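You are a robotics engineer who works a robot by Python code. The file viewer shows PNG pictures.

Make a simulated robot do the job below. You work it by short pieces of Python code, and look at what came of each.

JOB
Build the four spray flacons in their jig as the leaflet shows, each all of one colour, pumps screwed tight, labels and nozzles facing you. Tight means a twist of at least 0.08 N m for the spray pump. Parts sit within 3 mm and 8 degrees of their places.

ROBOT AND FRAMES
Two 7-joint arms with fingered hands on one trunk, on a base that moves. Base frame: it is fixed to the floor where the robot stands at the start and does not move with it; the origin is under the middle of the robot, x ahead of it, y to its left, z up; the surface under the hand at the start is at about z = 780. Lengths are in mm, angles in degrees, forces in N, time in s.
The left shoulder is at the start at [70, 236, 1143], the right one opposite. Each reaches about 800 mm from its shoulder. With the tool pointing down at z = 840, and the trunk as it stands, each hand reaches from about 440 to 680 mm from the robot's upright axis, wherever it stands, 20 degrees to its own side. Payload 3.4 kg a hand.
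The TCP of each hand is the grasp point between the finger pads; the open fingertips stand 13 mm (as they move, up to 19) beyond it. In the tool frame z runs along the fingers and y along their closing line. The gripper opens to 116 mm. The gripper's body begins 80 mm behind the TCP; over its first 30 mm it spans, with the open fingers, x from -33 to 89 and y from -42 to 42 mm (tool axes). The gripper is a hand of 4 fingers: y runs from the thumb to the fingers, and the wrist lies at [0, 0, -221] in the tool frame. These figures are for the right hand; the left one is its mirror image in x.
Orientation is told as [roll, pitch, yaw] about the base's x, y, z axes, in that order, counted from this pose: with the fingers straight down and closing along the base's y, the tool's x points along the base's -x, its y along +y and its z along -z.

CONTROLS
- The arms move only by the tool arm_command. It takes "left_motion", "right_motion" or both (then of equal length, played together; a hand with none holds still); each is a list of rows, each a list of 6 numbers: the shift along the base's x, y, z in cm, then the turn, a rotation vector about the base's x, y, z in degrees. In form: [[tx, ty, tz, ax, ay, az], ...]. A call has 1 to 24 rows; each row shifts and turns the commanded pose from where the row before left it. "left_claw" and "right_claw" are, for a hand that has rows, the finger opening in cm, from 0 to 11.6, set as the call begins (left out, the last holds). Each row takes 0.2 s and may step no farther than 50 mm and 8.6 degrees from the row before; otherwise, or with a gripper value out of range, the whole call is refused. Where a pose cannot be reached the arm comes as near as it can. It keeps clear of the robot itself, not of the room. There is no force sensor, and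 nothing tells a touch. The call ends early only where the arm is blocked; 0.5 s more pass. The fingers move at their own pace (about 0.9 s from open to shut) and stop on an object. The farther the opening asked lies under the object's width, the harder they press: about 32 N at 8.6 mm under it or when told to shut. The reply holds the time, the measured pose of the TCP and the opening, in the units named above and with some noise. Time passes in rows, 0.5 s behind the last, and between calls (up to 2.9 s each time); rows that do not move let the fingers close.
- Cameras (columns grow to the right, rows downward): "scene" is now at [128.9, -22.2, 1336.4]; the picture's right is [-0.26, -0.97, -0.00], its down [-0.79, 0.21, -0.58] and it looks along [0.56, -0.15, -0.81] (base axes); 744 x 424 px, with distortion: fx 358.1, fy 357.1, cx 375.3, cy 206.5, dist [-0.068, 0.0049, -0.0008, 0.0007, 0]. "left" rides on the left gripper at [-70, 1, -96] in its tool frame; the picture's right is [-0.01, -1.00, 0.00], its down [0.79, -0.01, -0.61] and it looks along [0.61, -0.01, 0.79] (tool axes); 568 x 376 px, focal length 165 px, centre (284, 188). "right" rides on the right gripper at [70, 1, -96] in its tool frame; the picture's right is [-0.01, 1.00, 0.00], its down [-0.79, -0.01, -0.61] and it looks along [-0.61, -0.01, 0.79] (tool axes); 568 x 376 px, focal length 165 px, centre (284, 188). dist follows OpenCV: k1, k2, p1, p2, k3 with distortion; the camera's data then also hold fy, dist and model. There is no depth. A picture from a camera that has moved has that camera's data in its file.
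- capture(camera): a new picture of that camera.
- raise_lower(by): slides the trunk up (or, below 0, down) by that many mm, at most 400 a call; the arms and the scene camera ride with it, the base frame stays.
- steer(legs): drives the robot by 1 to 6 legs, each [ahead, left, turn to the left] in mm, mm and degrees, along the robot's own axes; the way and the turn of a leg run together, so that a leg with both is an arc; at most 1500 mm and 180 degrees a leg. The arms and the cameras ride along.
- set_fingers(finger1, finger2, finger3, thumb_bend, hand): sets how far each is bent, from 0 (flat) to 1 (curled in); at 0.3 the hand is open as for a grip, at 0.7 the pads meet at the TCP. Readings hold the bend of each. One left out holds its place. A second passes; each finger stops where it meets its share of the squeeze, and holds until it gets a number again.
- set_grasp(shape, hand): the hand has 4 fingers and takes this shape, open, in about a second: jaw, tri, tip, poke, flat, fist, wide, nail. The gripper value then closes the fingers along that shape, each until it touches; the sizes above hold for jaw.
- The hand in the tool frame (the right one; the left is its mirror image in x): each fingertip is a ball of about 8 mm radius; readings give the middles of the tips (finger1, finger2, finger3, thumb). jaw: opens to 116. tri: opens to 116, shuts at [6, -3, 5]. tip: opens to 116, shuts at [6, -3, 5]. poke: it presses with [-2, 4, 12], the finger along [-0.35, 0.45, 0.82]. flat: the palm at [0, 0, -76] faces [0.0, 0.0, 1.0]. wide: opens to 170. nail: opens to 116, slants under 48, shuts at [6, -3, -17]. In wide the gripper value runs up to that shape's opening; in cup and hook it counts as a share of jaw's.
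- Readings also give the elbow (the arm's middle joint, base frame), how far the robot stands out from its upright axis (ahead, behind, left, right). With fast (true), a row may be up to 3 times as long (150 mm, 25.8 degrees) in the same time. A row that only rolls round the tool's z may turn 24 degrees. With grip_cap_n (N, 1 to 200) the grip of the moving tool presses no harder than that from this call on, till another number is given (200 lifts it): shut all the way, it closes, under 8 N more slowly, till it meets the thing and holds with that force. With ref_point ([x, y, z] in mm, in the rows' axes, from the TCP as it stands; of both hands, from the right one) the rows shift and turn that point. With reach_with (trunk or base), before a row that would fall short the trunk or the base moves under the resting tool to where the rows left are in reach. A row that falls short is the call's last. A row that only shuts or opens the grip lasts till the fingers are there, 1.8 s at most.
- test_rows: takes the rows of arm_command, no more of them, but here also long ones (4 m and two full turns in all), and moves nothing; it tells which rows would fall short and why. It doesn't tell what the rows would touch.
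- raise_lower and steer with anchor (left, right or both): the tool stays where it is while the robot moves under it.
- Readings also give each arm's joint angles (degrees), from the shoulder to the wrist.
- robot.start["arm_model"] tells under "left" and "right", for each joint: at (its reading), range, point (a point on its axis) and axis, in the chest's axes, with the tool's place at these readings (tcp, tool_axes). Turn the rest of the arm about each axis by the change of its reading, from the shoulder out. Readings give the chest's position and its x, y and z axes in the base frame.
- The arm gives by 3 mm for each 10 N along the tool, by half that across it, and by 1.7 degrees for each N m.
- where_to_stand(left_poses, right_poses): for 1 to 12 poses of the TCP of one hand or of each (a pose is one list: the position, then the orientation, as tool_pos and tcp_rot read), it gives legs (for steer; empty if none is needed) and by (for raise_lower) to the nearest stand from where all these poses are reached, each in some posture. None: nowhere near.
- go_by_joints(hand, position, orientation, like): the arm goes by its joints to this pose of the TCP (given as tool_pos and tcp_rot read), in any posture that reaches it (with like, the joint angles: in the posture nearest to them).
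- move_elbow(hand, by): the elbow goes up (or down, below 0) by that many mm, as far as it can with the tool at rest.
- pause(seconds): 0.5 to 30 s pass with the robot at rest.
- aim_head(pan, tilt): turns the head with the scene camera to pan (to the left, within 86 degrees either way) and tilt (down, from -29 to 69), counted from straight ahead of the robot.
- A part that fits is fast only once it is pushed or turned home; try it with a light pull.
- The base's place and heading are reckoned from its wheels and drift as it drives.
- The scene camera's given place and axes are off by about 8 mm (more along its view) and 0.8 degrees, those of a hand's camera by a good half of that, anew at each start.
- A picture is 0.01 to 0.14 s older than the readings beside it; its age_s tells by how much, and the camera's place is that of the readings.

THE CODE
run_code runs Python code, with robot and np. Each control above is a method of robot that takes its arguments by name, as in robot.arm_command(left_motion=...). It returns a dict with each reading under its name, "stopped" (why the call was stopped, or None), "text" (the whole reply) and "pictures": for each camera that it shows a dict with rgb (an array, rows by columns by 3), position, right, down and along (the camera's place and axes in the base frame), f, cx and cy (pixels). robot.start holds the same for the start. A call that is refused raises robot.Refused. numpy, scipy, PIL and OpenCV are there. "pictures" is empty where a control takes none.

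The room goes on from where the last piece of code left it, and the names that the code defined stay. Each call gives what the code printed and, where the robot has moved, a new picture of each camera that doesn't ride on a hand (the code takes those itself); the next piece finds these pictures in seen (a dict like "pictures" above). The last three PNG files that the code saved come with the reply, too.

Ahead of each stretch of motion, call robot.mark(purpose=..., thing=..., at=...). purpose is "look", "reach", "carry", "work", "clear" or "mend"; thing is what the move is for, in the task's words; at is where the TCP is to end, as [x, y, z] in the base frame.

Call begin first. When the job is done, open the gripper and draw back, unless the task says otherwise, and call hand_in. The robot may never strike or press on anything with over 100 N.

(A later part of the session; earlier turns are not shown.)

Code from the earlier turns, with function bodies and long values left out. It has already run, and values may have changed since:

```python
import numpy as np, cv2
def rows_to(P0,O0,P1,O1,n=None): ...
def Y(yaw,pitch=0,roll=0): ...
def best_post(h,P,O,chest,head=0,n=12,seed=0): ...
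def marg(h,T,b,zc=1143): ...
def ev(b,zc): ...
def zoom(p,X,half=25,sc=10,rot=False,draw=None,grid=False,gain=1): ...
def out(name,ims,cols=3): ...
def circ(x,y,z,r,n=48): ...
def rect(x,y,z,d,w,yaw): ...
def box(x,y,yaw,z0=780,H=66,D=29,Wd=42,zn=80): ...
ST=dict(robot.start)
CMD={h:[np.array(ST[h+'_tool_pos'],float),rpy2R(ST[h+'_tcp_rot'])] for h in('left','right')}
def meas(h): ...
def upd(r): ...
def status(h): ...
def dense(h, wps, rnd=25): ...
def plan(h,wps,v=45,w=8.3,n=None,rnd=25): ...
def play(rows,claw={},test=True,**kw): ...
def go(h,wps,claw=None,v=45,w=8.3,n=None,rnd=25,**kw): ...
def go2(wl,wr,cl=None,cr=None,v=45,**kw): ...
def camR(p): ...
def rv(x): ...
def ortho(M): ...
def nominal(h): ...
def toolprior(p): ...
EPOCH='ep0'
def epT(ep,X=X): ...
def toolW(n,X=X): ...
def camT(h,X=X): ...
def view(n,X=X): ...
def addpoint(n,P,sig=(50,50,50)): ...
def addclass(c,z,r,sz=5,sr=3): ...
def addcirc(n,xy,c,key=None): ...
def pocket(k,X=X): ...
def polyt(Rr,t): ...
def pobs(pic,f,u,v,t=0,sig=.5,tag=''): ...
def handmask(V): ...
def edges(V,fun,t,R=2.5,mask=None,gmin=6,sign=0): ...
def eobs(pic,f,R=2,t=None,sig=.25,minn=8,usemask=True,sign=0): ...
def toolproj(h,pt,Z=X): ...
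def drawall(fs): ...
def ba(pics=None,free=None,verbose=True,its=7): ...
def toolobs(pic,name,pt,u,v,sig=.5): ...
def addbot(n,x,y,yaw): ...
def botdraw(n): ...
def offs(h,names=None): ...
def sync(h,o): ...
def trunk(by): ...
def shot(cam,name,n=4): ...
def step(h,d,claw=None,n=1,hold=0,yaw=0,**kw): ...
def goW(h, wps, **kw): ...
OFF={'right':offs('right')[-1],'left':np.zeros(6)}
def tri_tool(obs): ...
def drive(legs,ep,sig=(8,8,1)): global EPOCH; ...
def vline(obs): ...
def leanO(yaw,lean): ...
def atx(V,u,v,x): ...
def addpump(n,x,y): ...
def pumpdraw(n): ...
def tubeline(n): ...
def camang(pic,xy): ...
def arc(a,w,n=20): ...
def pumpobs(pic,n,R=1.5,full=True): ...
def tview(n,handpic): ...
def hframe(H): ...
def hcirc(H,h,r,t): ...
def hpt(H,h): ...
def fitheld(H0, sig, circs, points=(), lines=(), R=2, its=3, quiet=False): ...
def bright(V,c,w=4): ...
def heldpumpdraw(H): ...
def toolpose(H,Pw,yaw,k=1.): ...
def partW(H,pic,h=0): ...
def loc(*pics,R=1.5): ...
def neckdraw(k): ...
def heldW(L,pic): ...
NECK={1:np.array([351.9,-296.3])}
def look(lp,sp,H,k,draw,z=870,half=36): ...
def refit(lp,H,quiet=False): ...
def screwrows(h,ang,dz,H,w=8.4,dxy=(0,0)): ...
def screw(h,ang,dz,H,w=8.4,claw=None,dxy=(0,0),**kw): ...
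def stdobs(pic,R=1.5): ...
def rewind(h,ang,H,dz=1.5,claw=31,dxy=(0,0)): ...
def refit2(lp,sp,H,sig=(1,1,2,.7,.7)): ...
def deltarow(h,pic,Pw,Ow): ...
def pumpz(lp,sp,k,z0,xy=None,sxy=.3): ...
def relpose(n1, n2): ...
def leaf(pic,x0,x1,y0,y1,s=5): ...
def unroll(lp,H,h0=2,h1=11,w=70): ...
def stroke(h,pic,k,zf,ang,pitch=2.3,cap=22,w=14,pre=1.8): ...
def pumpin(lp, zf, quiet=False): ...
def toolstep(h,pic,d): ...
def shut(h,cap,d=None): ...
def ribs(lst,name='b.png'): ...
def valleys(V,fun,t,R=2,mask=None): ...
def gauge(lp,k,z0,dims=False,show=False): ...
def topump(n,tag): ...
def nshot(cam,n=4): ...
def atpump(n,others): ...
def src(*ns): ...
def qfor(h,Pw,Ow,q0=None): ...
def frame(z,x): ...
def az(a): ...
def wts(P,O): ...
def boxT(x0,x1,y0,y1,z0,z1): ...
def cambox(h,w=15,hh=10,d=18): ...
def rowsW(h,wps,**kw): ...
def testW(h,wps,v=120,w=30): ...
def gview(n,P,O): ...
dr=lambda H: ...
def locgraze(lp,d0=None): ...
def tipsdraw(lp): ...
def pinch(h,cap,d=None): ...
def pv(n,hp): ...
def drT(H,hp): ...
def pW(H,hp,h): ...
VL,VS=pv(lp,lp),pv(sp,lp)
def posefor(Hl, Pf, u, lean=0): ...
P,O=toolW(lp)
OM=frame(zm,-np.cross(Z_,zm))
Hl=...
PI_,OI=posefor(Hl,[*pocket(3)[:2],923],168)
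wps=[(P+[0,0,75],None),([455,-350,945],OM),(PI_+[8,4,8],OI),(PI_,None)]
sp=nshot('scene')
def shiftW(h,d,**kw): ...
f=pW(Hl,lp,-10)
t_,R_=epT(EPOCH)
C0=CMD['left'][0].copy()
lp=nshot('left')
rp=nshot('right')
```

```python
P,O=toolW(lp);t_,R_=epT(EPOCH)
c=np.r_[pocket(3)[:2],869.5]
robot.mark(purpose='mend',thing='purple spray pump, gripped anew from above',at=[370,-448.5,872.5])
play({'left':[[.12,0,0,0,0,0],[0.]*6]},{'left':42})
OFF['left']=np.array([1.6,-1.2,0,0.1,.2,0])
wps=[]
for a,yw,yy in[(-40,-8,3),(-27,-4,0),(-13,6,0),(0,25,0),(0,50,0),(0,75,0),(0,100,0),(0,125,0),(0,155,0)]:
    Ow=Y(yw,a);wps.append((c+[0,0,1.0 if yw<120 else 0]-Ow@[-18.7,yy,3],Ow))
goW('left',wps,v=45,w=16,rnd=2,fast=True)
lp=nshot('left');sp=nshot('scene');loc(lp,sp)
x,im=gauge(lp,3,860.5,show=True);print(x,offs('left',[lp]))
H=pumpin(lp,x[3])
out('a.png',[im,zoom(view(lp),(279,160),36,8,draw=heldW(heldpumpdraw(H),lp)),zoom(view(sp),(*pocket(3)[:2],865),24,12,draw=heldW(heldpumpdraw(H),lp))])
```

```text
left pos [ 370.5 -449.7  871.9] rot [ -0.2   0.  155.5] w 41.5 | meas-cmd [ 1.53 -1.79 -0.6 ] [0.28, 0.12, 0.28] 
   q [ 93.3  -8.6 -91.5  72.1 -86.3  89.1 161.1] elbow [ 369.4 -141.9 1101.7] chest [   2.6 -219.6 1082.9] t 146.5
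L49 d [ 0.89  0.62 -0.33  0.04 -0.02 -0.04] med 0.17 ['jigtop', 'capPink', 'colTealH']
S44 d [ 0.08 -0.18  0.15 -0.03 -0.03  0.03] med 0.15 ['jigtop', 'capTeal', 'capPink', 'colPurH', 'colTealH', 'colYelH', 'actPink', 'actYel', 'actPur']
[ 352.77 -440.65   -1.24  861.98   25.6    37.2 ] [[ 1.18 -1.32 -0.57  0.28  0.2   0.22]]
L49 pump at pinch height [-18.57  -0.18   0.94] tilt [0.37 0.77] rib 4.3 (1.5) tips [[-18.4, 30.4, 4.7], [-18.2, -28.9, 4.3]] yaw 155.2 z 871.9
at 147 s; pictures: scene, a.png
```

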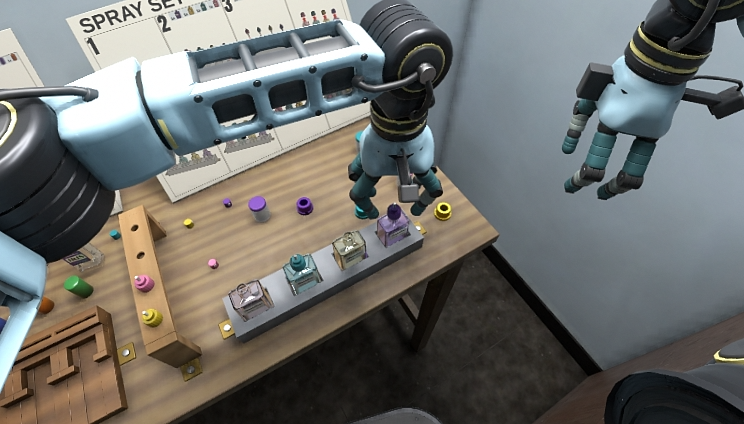

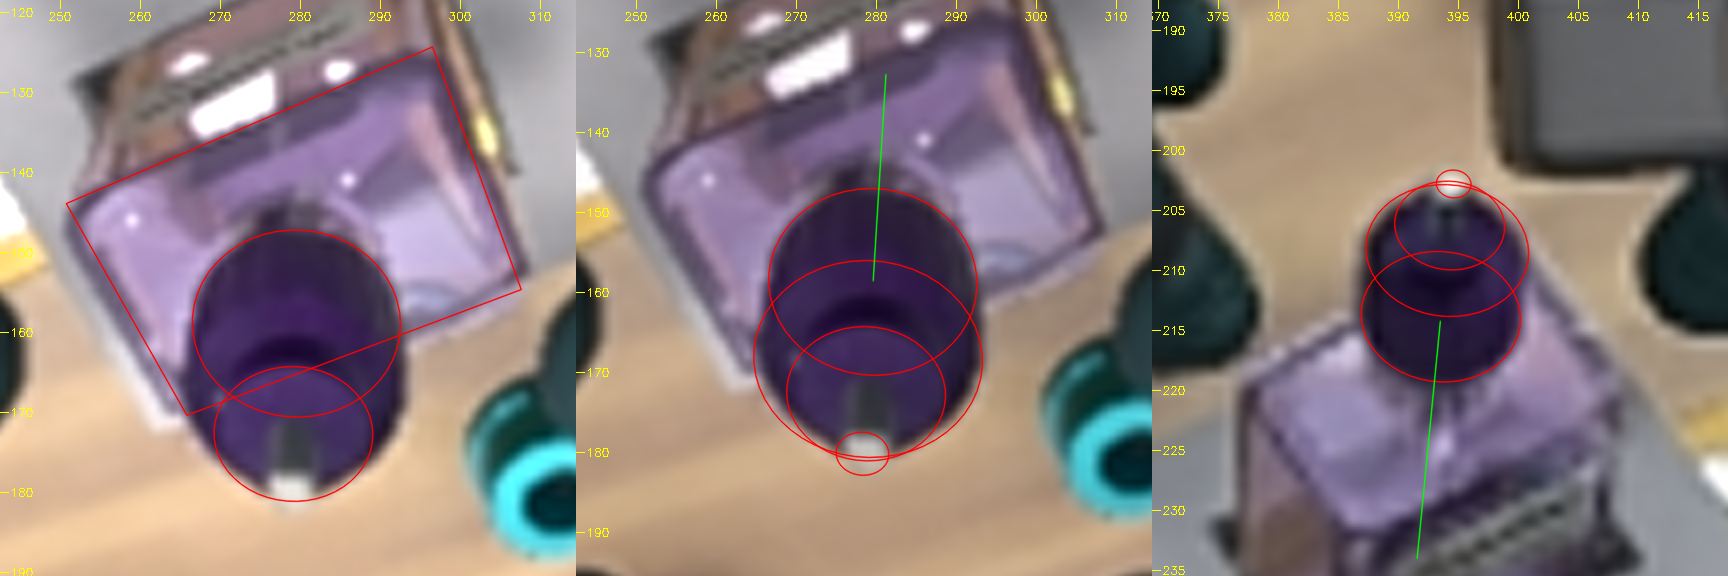

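```python
NECK[3]=x[:2].copy()
robot.mark(purpose='work',thing='purple spray pump',at=[370,-448.5,870])
pinch('left',16,[0,0,1.2])
lp=nshot('left');loc(lp)
x,im=gauge(lp,3,861.5,show=True);print(x,offs('left',[lp]))
H=pumpin(lp,x[3]);print(H)
out('a.png',[im,zoom(view(lp),(279,160),36,8,draw=heldW(heldpumpdraw(H),lp),gain=1.5)])
```

```text
left pos [ 369.6 -449.   873.2] rot [ -0.1  -0.1 155.3] w 10.7 | meas-cmd [ 0.63 -1.09 -0.5 ] [0.23, 0.25, 0.08] 
   q [ 93.5  -8.6 -91.4  72.1 -86.2  89.2 160.9] elbow [ 369.4 -141.9 1101.7] chest [   2.7 -219.6 1082.9] t 148.5
   tips [[-19.0, 14.6, 5.4], [20.0, 6.3, 5.4], [18.8, -5.7, 3.6], [-19.0, -17.0, 3.9]]
L50 d [ 0.1   0.3   0.09  0.01 -0.01  0.04] med 0.12 ['jigtop']
[ 352.74 -440.72   -2.18  862.02   25.6    37.2 ] [[ 1.11 -1.57 -0.71  0.23  0.24  0.13]]
L50 pump at pinch height [-18.54  -0.25   2.  ] tilt [0.57 0.77] rib 4.0 (1.5) tips [[-19.0, 14.6, 5.4], [-19.0, -17.0, 3.9]] yaw 155.1 z 873.0
[-18.63  -0.37  11.     0.57   0.77]
at 148 s; pictures: scene, a.png
```

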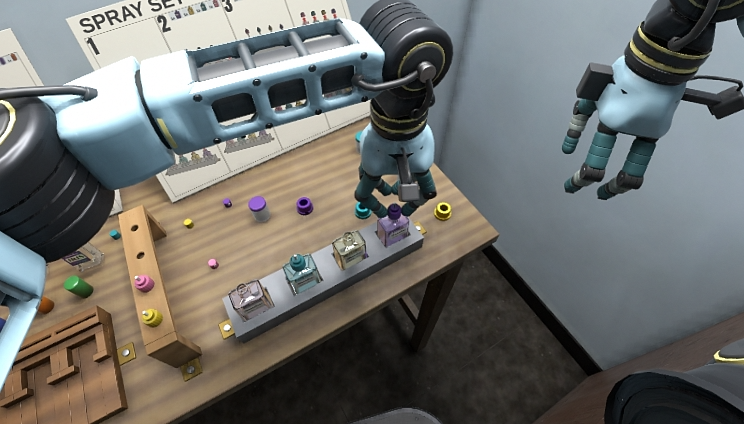

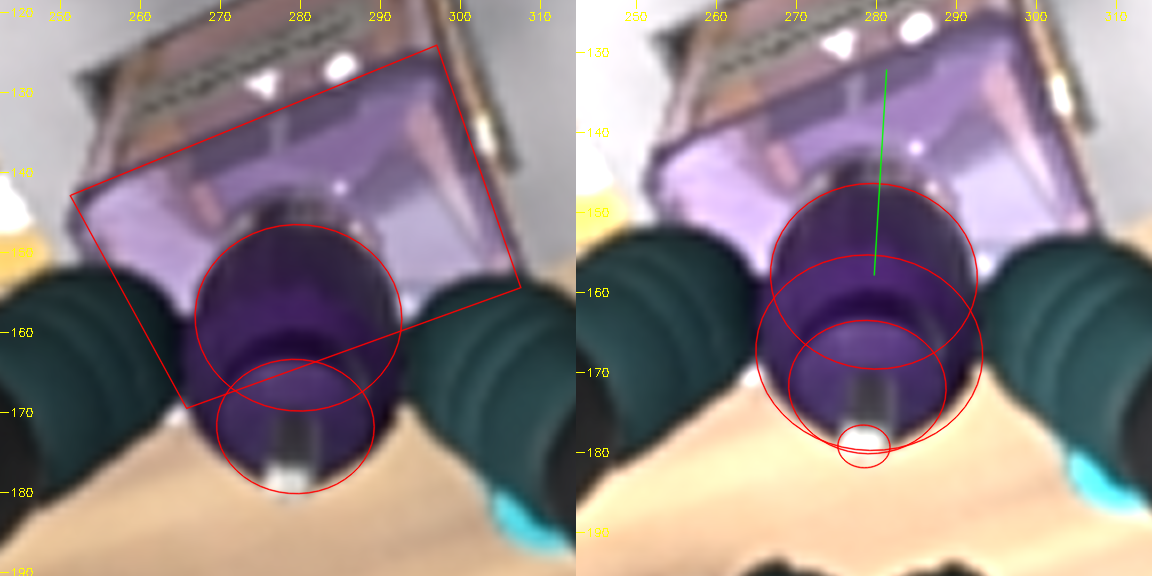

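```python
play({'left':[[0.]*6,[0.]*6,[0,0,-.15,0,0,0],[0,0,-.15,0,0,0]]+screwrows('left',-162,-.6,H,12)},{},fast=True);status('left');print(ST['left_fingertips'])
lp=nshot('left');loc(lp)
x,im=gauge(lp,3,861,show=True);print(x,offs('left',[lp]))
H2=pumpin(lp,x[3]);print(H2)
out('a.png',[im,zoom(view(lp),(279,160),36,8,draw=heldW(heldpumpdraw(H2),lp),gain=1.5)])
```

```text
left pos [ 335.9 -438.1  870.3] rot [-0.1 -0.1 -6.7] w 11.5 | meas-cmd [ 2.06 -0.88  0.2 ] [-0.14, -0.31, 0.08] 
   q [ 92.3  -6.4 -90.3  81.8 -87.9  89.5   6.4] elbow [ 372.5 -134.5 1092.8] chest [   2.7 -219.5 1082.8] t 152.6
[[-19.5, 13.0, 4.8], [18.9, 5.3, 4.3], [18.5, -4.7, 3.3], [-17.8, -14.9, 4.4]]
L51 d [-0.47 -0.48  0.32  0.    0.03  0.03] med 0.14 ['jigtop', 'colTealH', 'colYelH']
[ 352.73 -441.33   -2.41  860.73   25.6    37.2 ] [[ 0.95 -1.75  0.52 -0.14 -0.27  0.07]]
L51 pump at pinch height [-18.9   -0.78   0.95] tilt [0.33 0.02] rib -5.5 (0.8) tips [[-19.5, 13.0, 4.8], [-17.8, -14.9, 4.4]] yaw -6.9 z 870.6
[-18.95  -0.79   9.95   0.33   0.02]
at 153 s; pictures: scene, a.png
```

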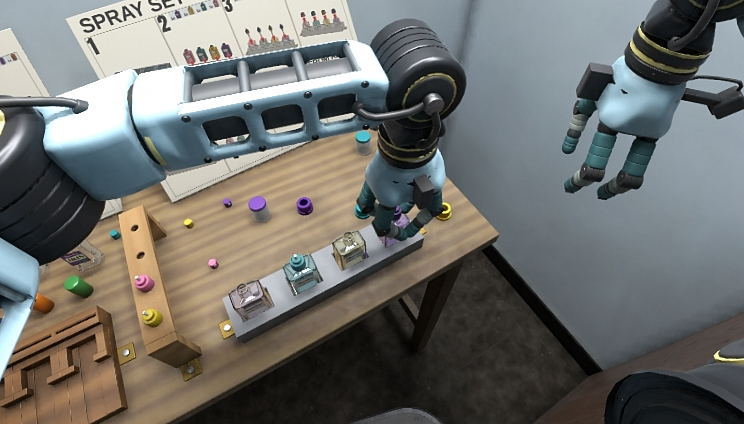

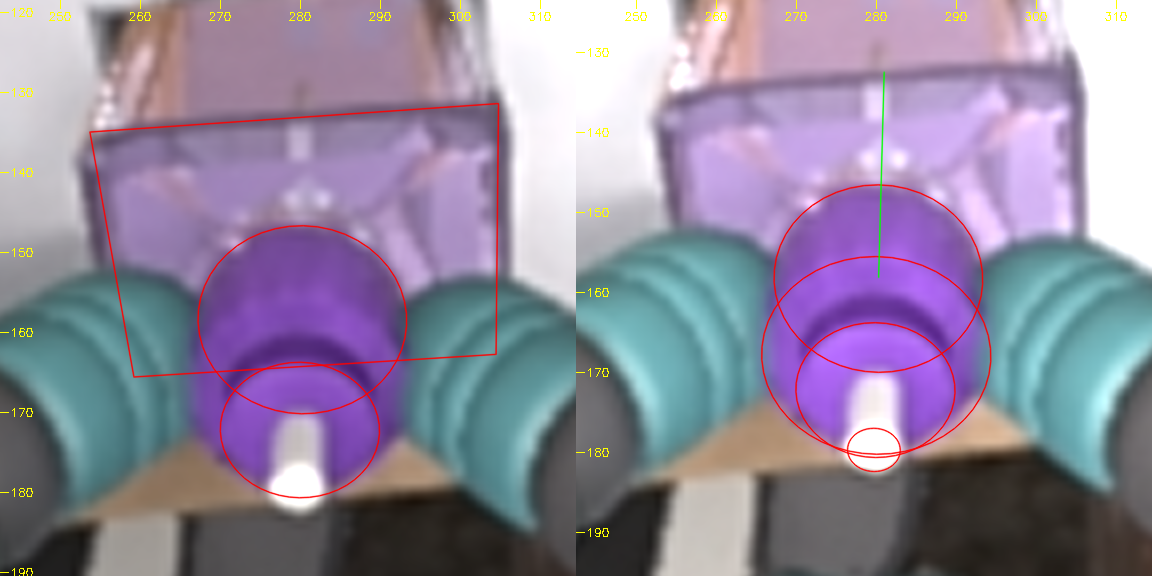

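```python
screw('left',-163,-1.1,H2,w=12)
lp=nshot('left');loc(lp)
x,im=gauge(lp,3,860,show=True);print(x,offs('left',[lp]))
H2=pumpin(lp,x[3]);print(H2)
out('a.png',[im,zoom(view(lp),(279,160),36,8,draw=heldW(heldpumpdraw(H2),lp),gain=1.5)])
```

```text
left pos [ 372.2 -438.2  870. ] rot [  -0.2   -0.1 -169.9] w 11.5 | meas-cmd [ 0.93 -0.55  1.  ] [0.15, 0.35, -0.12] 
   q [  91.3   -6.   -89.8   75.3  -88.7   90.4 -163.6] elbow [ 376.  -130.6 1089.7] chest [   2.5 -219.8 1082.9] t 155.9
   tips [[-19.5, 13.0, 4.8], [18.9, 5.3, 4.3], [18.5, -4.7, 3.3], [-17.8, -14.9, 4.4]]
L52 d [ 0.99  0.73 -0.42  0.01 -0.05  0.14] med 0.12 ['jigtop', 'colTealH', 'colYelH']
[ 352.55 -440.23   -1.01  859.68   25.6    37.2 ] [[ 0.67 -0.39  0.08  0.12  0.38  0.01]]
L52 pump at pinch height [-19.13  -0.71   0.52] tilt [ 1.43 -0.51] rib 8.1 (1.8) tips [[-19.5, 13.0, 4.8], [-17.8, -14.9, 4.4]] yaw -170.0 z 869.1
[-19.35  -0.62   9.52   1.43  -0.51]
at 156 s; pictures: scene, a.png
```

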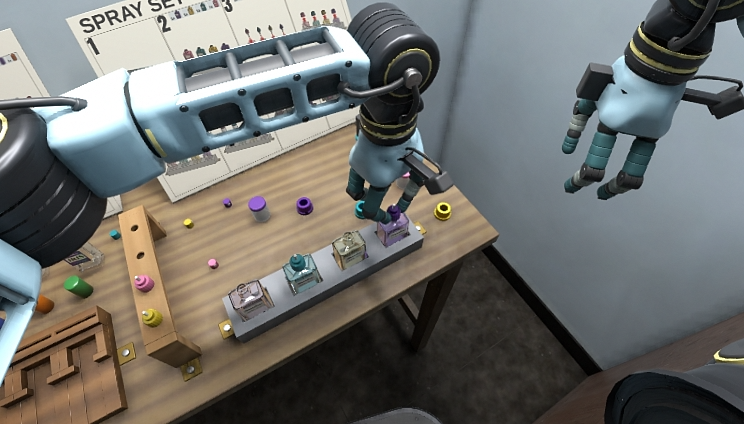

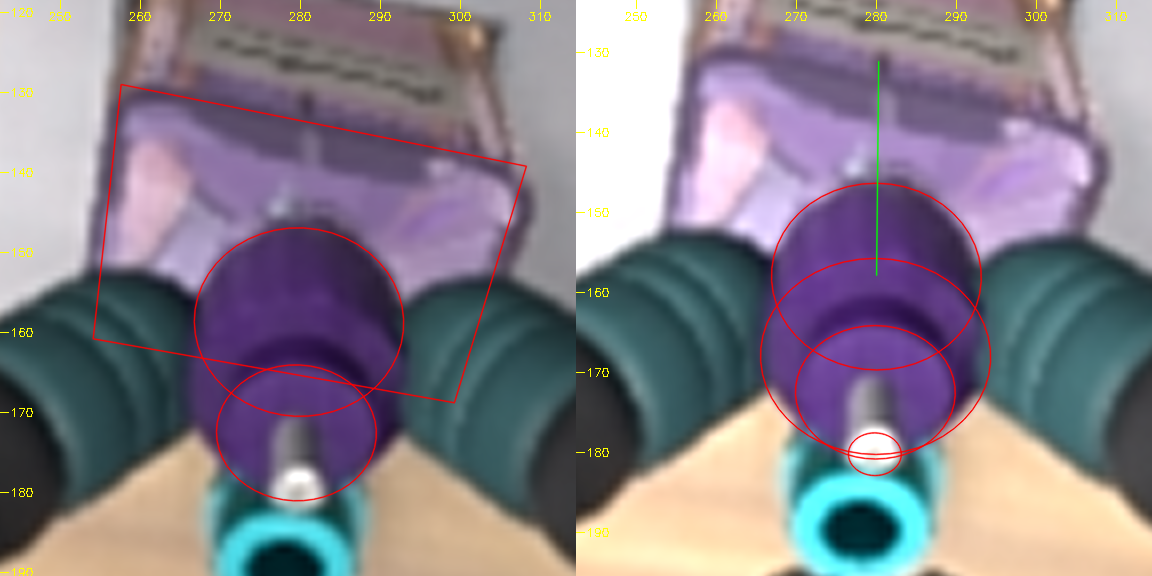

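```python
def chk(k,z0,sc=False):
    lp=nshot('left');loc(lp)
    x,im=gauge(lp,k,z0,show=True);print('gauge',x,'offs',offs('left',[lp]))
    H=pumpin(lp,x[3]);print(H)
    out('a.png',[im,zoom(view(lp),(279,160),36,8,draw=heldW(heldpumpdraw(H),lp),gain=1.5)]);return lp,x,H
rewind('left',325,H2,dz=2)
lp,x,H=chk(3,859.7)
```

```text
left pos [ 371.2 -449.7  871.7] rot [  0.   -0.1 155.8] w 31.7 | meas-cmd [ 1.77 -0.58  0.7 ] [0.14, 0.29, 0.58] 
   q [ 93.3  -8.8 -91.8  71.6 -86.3  88.9 161.1] elbow [ 366.7 -146.6 1096. ] chest [   5.3 -218.7 1084. ] t 159.7
L53 d [ 0.51  0.21  0.09  0.02 -0.02 -0.05] med 0.11 ['jigtop']
gauge [ 353.15 -440.16    2.08  859.55   25.6    37.2 ] offs [[ 2.08 -0.72  0.66  0.21  0.22  0.51]]
L53 pump at pinch height [-19.87  -0.84   3.18] tilt [1.3  0.15] rib 4.8 (1.7) tips [[-18.6, 22.9, 5.2], [-17.4, -24.0, 4.1]] yaw 155.5 z 871.7
[-20.07  -0.86  12.17   1.3    0.15]
at 160 s; pictures: scene, a.png
```

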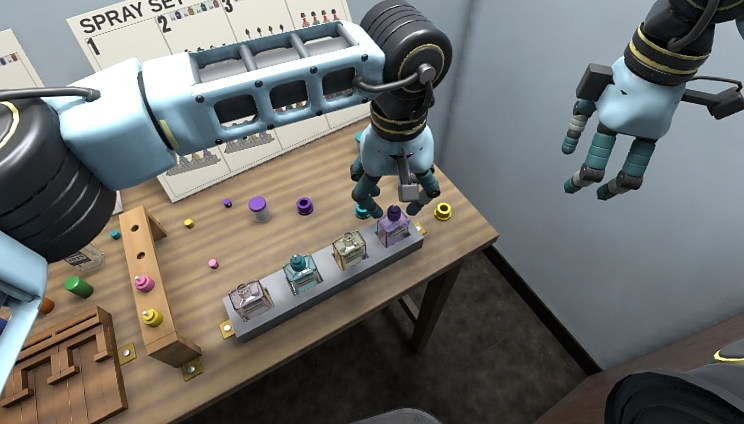

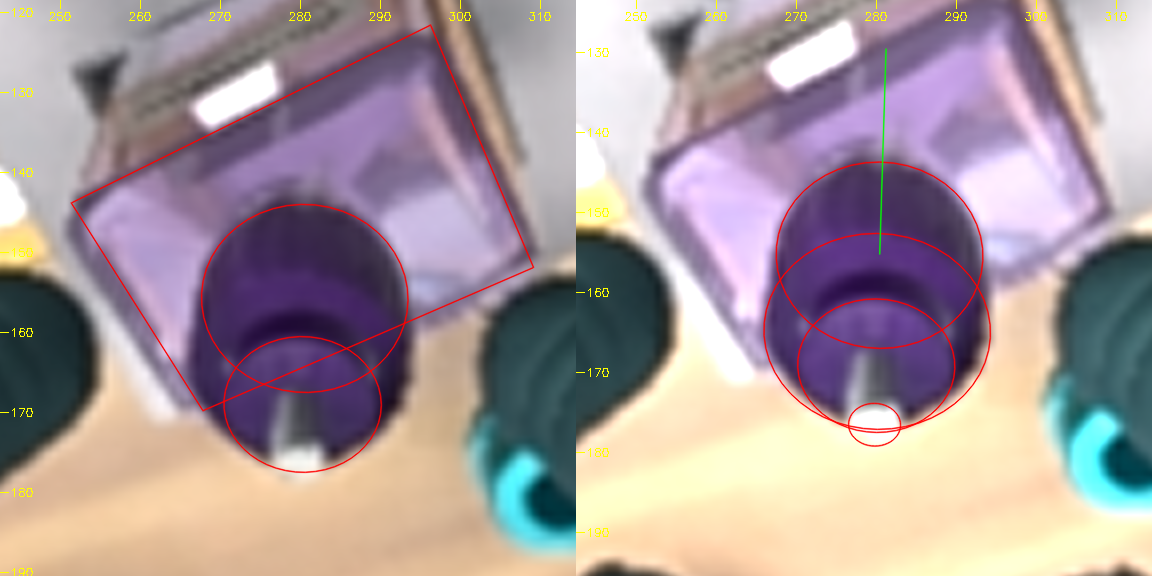

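```python
def centre(lp,H,zt=2.7): 
    e=hpt(H,9);return toolstep('left',lp,[e[0]+18.8,e[1]+.4,e[2]-zt])
d=centre(lp,H);print(d)
pinch('left',16,d)
lp,x,H=chk(3,859.6)
```

```text
[-0.8   0.84 -0.48]
left pos [ 370.3 -449.7  870.9] rot [ -0.1  -0.1 155.6] w 10.9 | meas-cmd [ 1.67 -1.42  0.38] [0.23, 0.25, 0.38] 
   q [ 93.2  -8.6 -91.8  72.  -86.3  88.8 161.1] elbow [ 369.2 -143.3 1099.3] chest [   5.3 -218.8 1084. ] t 161.6
   tips [[-19.4, 14.0, 3.5], [18.9, 5.4, 4.7], [19.2, -5.5, 3.5], [-17.6, -16.5, 4.5]]
L54 d [ 0.21  0.4  -0.29 -0.01 -0.01  0.04] med 0.07 ['jigtop']
gauge [ 352.98 -440.35    2.11  859.69   25.6    37.2 ] offs [[ 2.08 -1.29 -0.3   0.27  0.21  0.38]]
L54 pump at pinch height [-19.21  -0.67   1.59] tilt [1.12 0.67] rib 4.9 (1.5) tips [[-19.4, 14.0, 3.5], [-17.6, -16.5, 4.5]] yaw 155.4 z 870.2
[-19.39  -0.77  10.59   1.12   0.67]
at 162 s; pictures: scene, a.png
```

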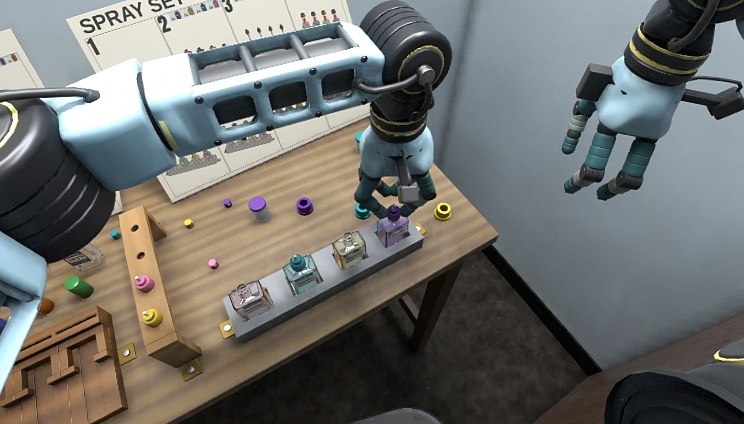

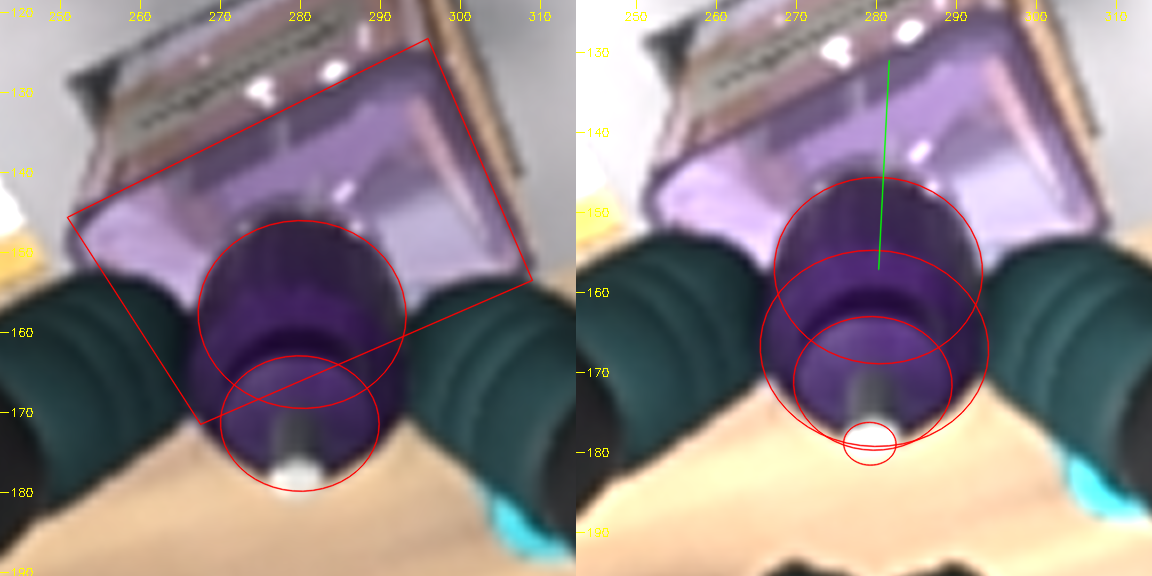

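```python
play({'left':[[0.]*6]+screwrows('left',-325,-2.7,H,14.5)},{},fast=True);status('left')
lp,x,H2=chk(3,857.0)
```

```text
left pos [ 371.6 -437.8  868.6] rot [  -0.4    0.  -169.5] w 10.9 | meas-cmd [ 1.03 -1.    0.78] [0.36, 0.29, 0.28] 
   q [  91.2   -6.3  -90.    74.8  -88.7   90.5 -163.3] elbow [ 377.  -134.4 1089.1] chest [   5.3 -218.9 1084. ] t 166.9
L55 d [ 0.1  -0.   -0.36  0.   -0.    0.2 ] med 0.14 ['jigtop', 'colTealH', 'colYelH']
gauge [ 352.51 -440.63   -1.84  856.34   25.6    37.2 ] offs [[ 1.33 -1.68  0.27  0.37  0.34  0.5 ]]
L55 pump at pinch height [-18.97  -0.87   2.85] tilt [ 0.91 -0.34] rib 9.3 (2.4) tips [[-19.3, 12.9, 3.0], [-17.9, -15.3, 4.0]] yaw -169.5 z 868.1
[-19.11  -0.82  11.85   0.91  -0.34]
at 167 s; pictures: scene, a.png
```

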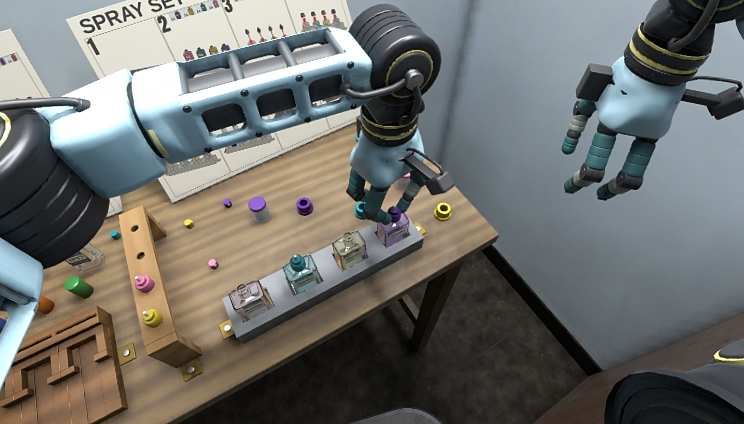

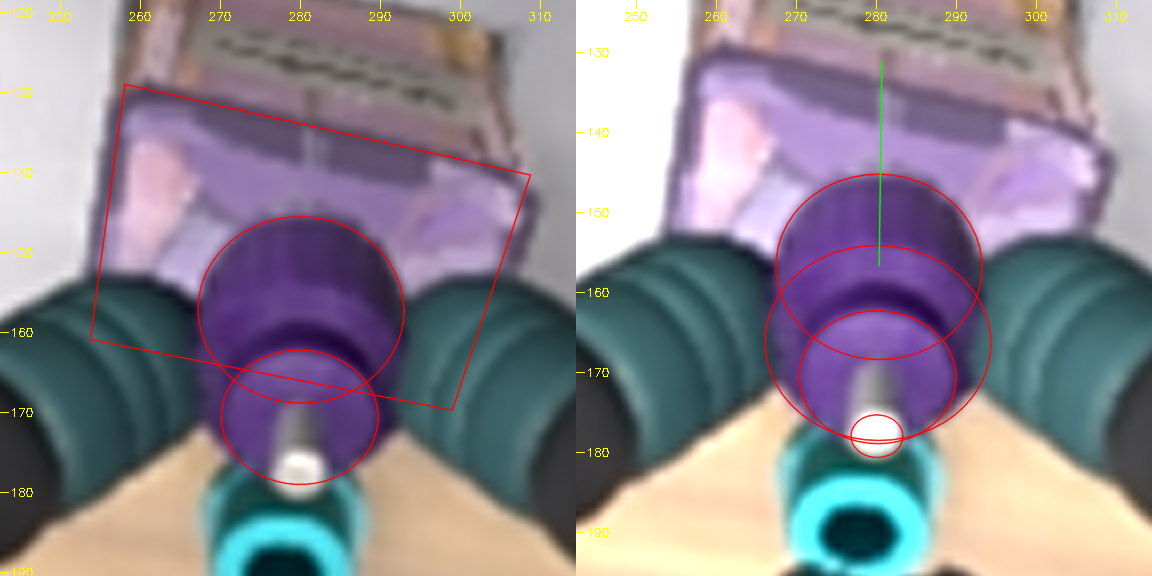

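```python
H2[:2]=[-18.7,-.6]
rewind('left',325,H2,dz=0)
lp,x,H=chk(3,857)
print(centre(lp,H))
```

```text
left pos [ 369.8 -448.8  868.1] rot [ -0.2  -0.3 155.5] w 32.0 | meas-cmd [ 1.01 -0.92  0.28] [0.41, 0.39, 0.28] 
   q [ 93.   -8.8 -92.   71.8 -86.4  88.8 160.9] elbow [ 369.  -142.3 1095.1] chest [   5.3 -218.7 1083.9] t 171.4
L56 d [ 0.81  0.24 -0.01  0.   -0.02  0.  ] med 0.07 ['jigtop']
gauge [ 352.9  -440.44   -2.5   857.     25.6    37.2 ] offs [[ 1.82 -1.32  0.51  0.42  0.34  0.28]]
L56 pump at pinch height [-18.92  -0.21   2.35] tilt [0.54 0.27] rib -8.1 (1.5) tips [[-18.8, 24.0, 3.6], [-19.5, -24.7, 4.0]] yaw 155.3 z 868.3
[-19.01  -0.25  11.35   0.54   0.27]
[-0.19 -0.13  0.35]
at 171 s; pictures: scene, a.png
```

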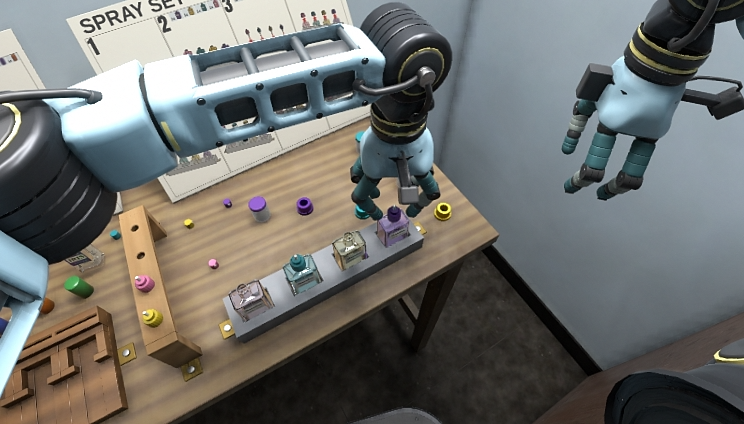

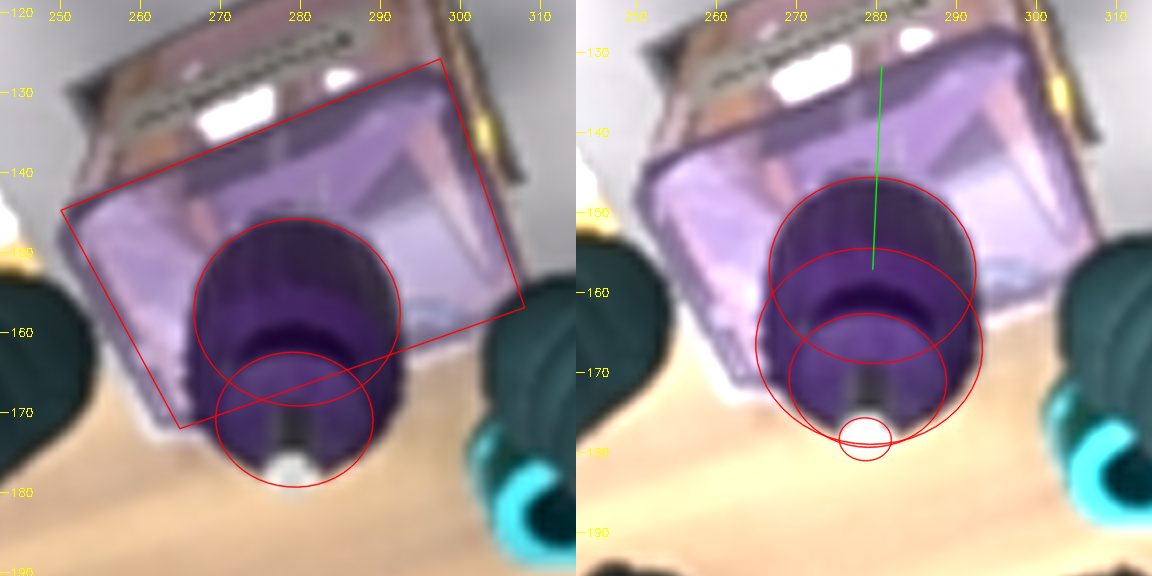

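```python
pinch('left',24,centre(lp,H))
lp,x,H=chk(3,857)
```

```text
left pos [ 369.7 -449.   867.8] rot [ -0.2  -0.2 155.3] w 11.9 | meas-cmd [ 1.11 -0.99 -0.37] [0.37, 0.3, 0.08] 
   q [ 93.   -8.8 -92.   71.8 -86.4  88.7 160.7] elbow [ 368.2 -143.1 1093.9] chest [   5.3 -218.8 1083.9] t 173.8
   tips [[-19.7, 14.1, 4.2], [19.0, 3.6, 3.2], [19.5, -6.4, 2.8], [-19.0, -14.0, 2.8]]
L57 d [ 0.92 -0.24  0.22 -0.02 -0.02  0.02] med 0.07 ['jigtop']
gauge [ 352.71 -441.24   -2.74  856.91   25.6    37.2 ] offs [[ 1.75 -1.46 -0.17  0.34  0.27  0.07]]
L57 pump at pinch height [-18.66   0.43   2.11] tilt [0.9  0.46] rib -8.4 (1.6) tips [[-19.7, 14.1, 4.2], [-19.0, -14.0, 2.8]] yaw 155.1 z 868.0
[-18.8    0.36  11.11   0.9    0.46]
at 174 s; pictures: scene, a.png
```

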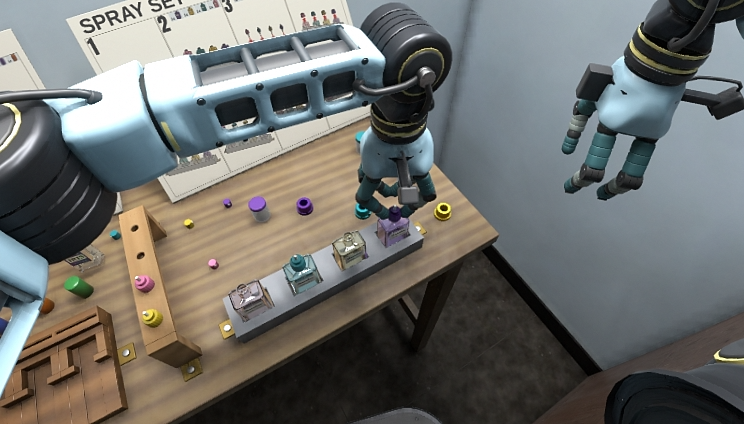

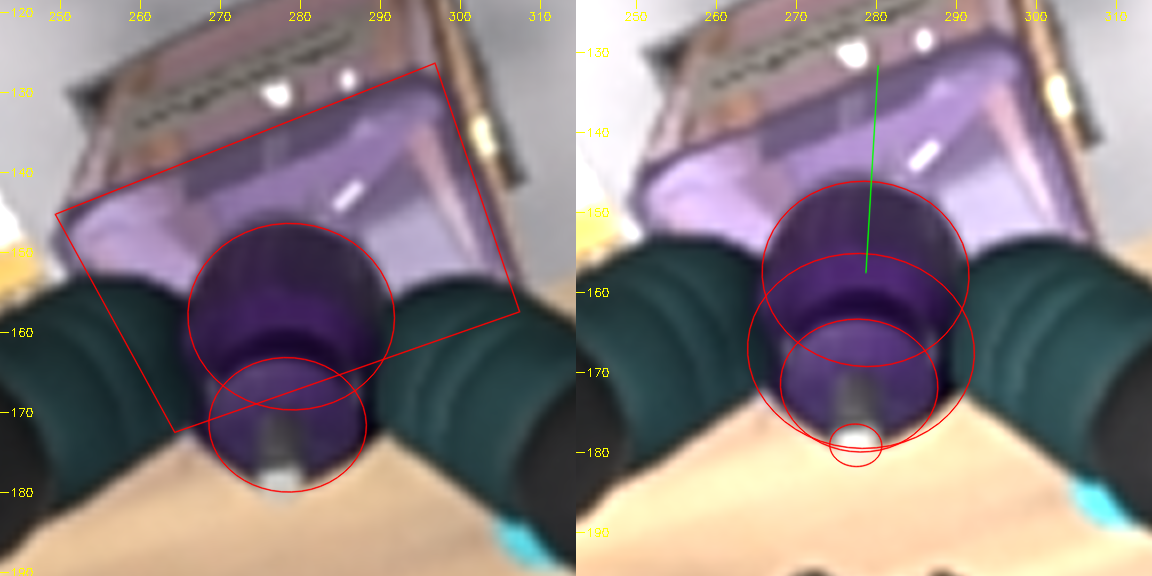

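```python
assert abs(hpt(H,9)[0]+18.8)<1.3
play({'left':[[0.]*6]+screwrows('left',-210,-1.8,H,14.5)},{},fast=True);status('left')
lp,x,H2=chk(3,855.2)
```

```text
left pos [ 341.3 -425.8  866.7] rot [ -0.1   0.1 -54.6] w 12.0 | meas-cmd [ 0.99 -0.44  0.33] [-0.16, 0.02, 0.18] 
   q [ 91.7  -3.8 -90.6  84.1 -88.2  89.4 -41.8] elbow [ 382.4 -122.1 1089.7] chest [   5.4 -218.5 1083.9] t 177.5
L58 d [ 0.16  0.04 -0.03  0.    0.    0.09] med 0.11 ['jigtop', 'colPurH', 'colTealH']
gauge [ 352.03 -441.48   -0.99  856.16   25.6    37.2 ] offs [[ 1.04 -1.45  0.23 -0.14  0.01  0.24]]
L58 pump at pinch height [-19.06   0.25   1.55] tilt [ 1.   -0.73] rib -4.8 (0.1) tips [[-19.7, 14.1, 4.2], [-19.0, -14.0, 2.8]] yaw -54.8 z 866.6
[-19.22   0.37  10.55   1.    -0.73]
at 178 s; pictures: scene, a.png
```

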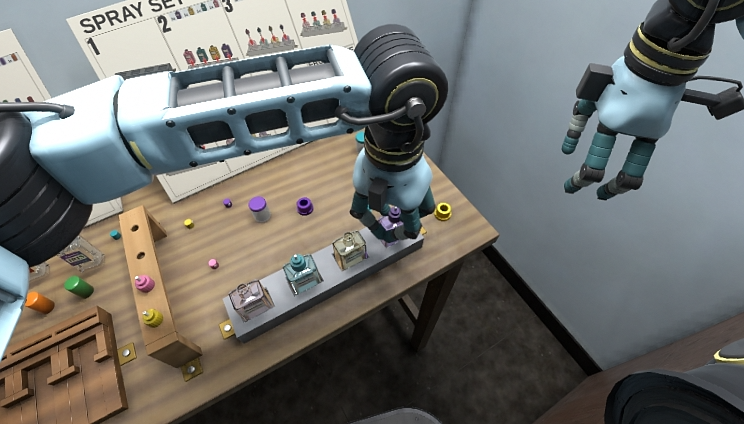

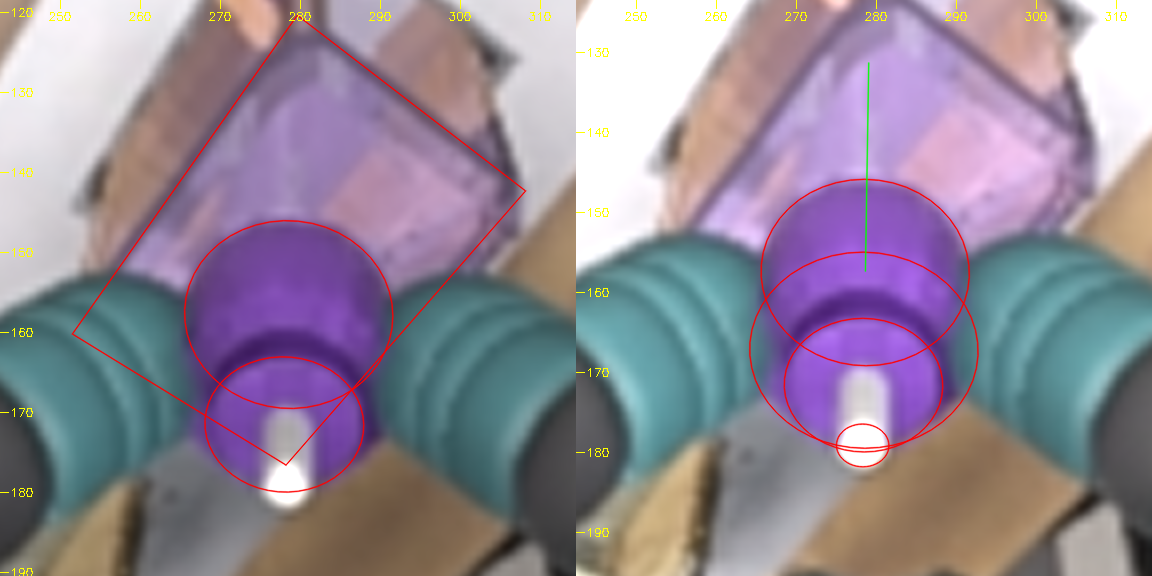

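```python
Hs=H2.copy();Hs[:2]=[-18.8,.3]
screw('left',-30,-.25,Hs,w=8)
lp,x,H2=chk(3,855.2)
```

```text
left pos [ 349.5 -423.7  866.5] rot [  0.1   0.  -84.3] w 12.0 | meas-cmd [ 0.13 -1.84  0.38] [-0.21, -0.11, 0.48] 
   q [ 91.6  -2.8 -90.5  84.1 -88.6  89.5 -72.6] elbow [ 378.8 -117.1 1089.1] chest [   5.5 -218.7 1083.9] t 178.8
   tips [[-19.7, 14.1, 4.2], [19.0, 3.6, 3.2], [19.5, -6.4, 2.8], [-19.0, -14.0, 2.8]]
L59 d [ 0.17  0.43  0.29  0.02 -0.02  0.07] med 0.11 ['jigtop', 'colTealH']
gauge [ 351.44 -441.18   -2.3   855.37   25.6    37.2 ] offs [[ 0.65 -1.42  0.69 -0.26 -0.11  0.46]]
L59 pump at pinch height [-18.7    0.28   2.52] tilt [ 0.79 -0.73] rib -9.2 (0.4) tips [[-19.7, 14.1, 4.2], [-19.0, -14.0, 2.8]] yaw -84.5 z 866.8
[-18.83   0.4   11.51   0.79  -0.73]
at 179 s; pictures: scene, a.png
```

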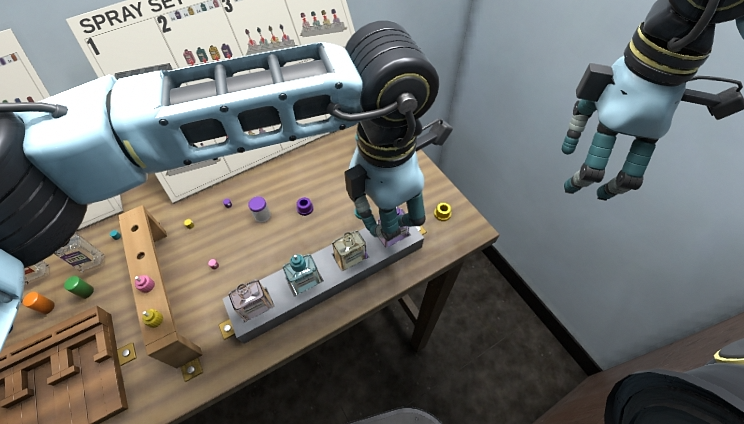

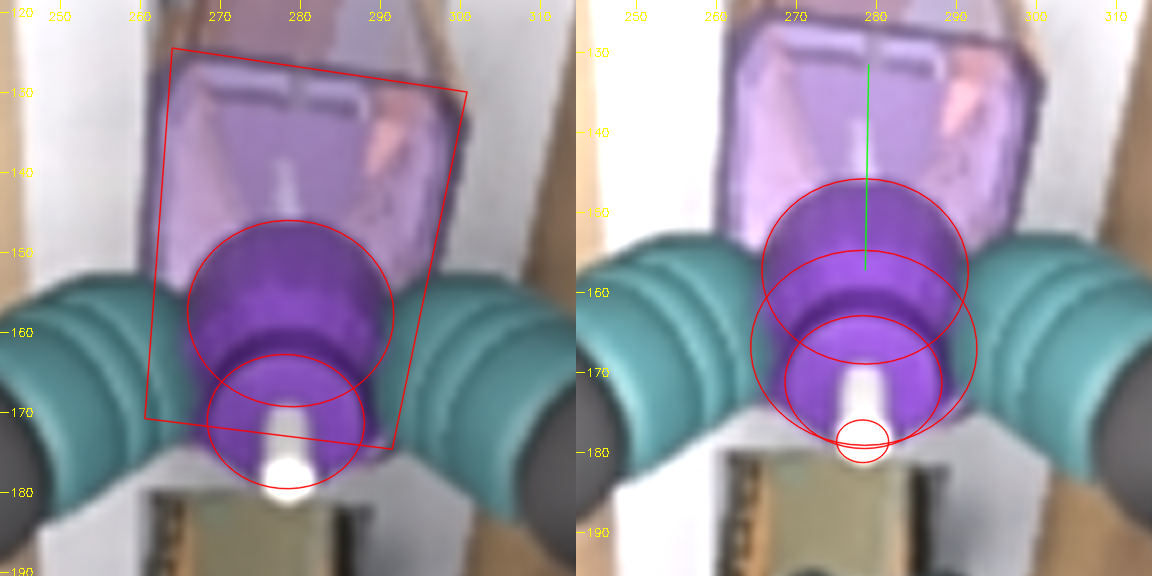

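```python
screw('left',-16,-.1,Hs,w=8,dxy=(.5,.2))
lp,x,H2=chk(3,855.2)
ribs([(n,pumpin(n,855.4,True)) for n in ['L58','L59',lp]])
```

```text
left pos [ 356.2 -423.3  865.5] rot [   0.     0.2 -100.2] w 12.0 | meas-cmd [ 1.11 -1.47 -0.52] [-0.02, 0.01, 0.58] 
   q [ 91.5  -2.7 -90.5  83.  -88.6  89.6 -89.6] elbow [ 382.4 -117.1 1089.9] chest [   5.5 -218.7 1083.9] t 179.6
   tips [[-19.7, 14.1, 4.2], [19.0, 3.6, 3.2], [19.5, -6.4, 2.8], [-19.0, -14.0, 2.8]]
L60 d [ 0.2   0.41  0.08 -0.02 -0.05  0.12] med 0.18 ['jigtop', 'capTeal', 'capPink', 'colTealH']
gauge [ 352.64 -441.19   -3.57  855.21   25.6    37.2 ] offs [[ 1.28 -1.23  0.28 -0.16 -0.05  0.68]]
L60 pump at pinch height [-19.01   0.33   2.18] tilt [ 0.56 -0.03] rib 6.8 (0.3) tips [[-19.7, 14.1, 4.2], [-19.0, -14.0, 2.8]] yaw -100.3 z 866.3
[-19.09   0.33  11.18   0.56  -0.03]
at 180 s; pictures: scene, a.png, b.png
```

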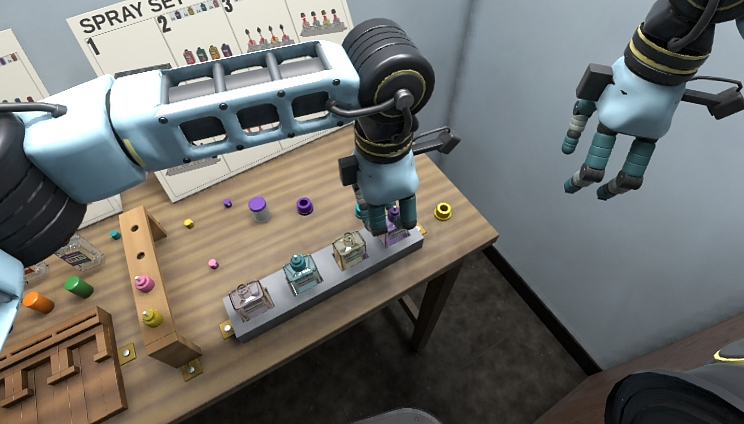

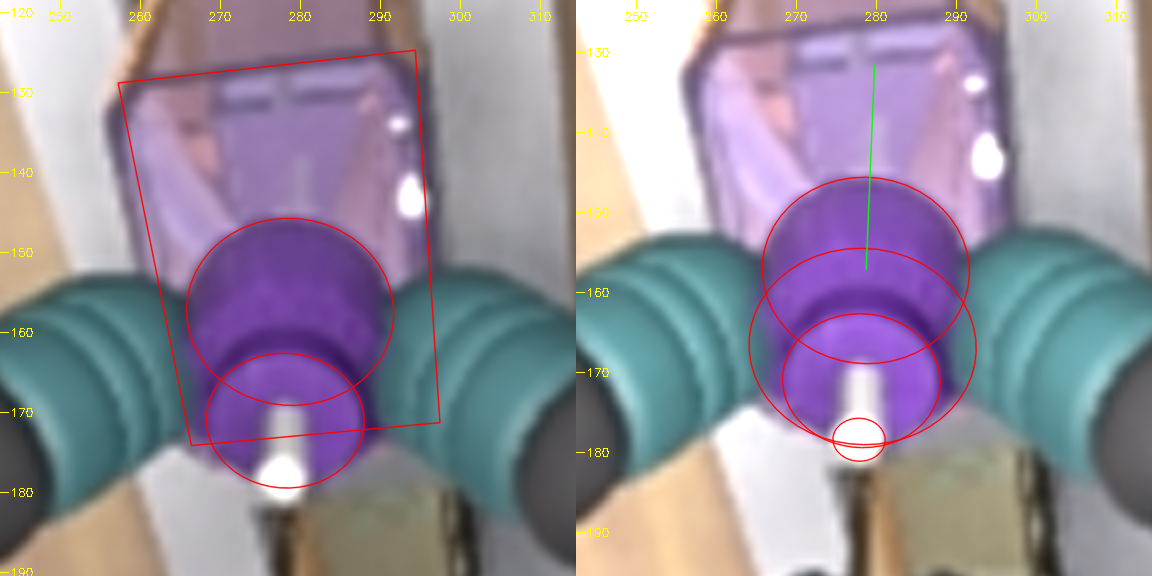

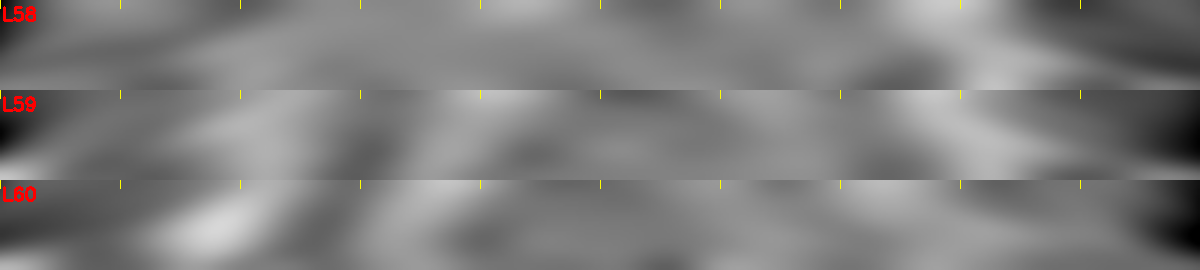

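```python
robot.mark(purpose='clear',thing='purple spray pump',at=[356,-423,866])
l0=nshot('left');loc(l0)
play({'left':[[0.]*6]*2},{'left':34});status('left')
l1=nshot('left');loc(l1);relpose(l0,l1);print(offs('left',[l0,l1]))
x,im=gauge(l1,3,855.2,show=True);print(x);out('a.png',[im])
```

```text
L61 d [ 0.2   0.4   0.1  -0.01 -0.05  0.12] med 0.18 ['jigtop', 'capTeal', 'capPink', 'colTealH']
left pos [ 355.9 -423.1  865.8] rot [   0.     0.1 -100.5] w 34.4 | meas-cmd [ 0.81 -1.27 -0.22] [-0.12, 0.03, 0.28] 
   q [ 91.5  -2.7 -90.5  83.  -88.6  89.6 -89.7] elbow [ 382.4 -117.1 1089.9] chest [   5.2 -218.6 1083.9] t 180.9
L62 d [ 0.2   0.39  0.14 -0.01 -0.03  0.07] med 0.20 ['jigtop', 'capTeal', 'capPink', 'colTealH']
rel L61 L62 [-0.28  0.15  0.32 -0.02  0.03 -0.24] +- [0.06 0.05 0.1  0.02 0.03 0.01] 66 med 0.12
[[ 1.28 -1.25  0.3  -0.15 -0.05  0.68]
 [ 0.95 -1.08  0.63 -0.21 -0.01  0.41]]
[ 352.74 -441.54   -1.39  855.19   25.6    37.2 ]
at 181 s; pictures: scene, a.png
```

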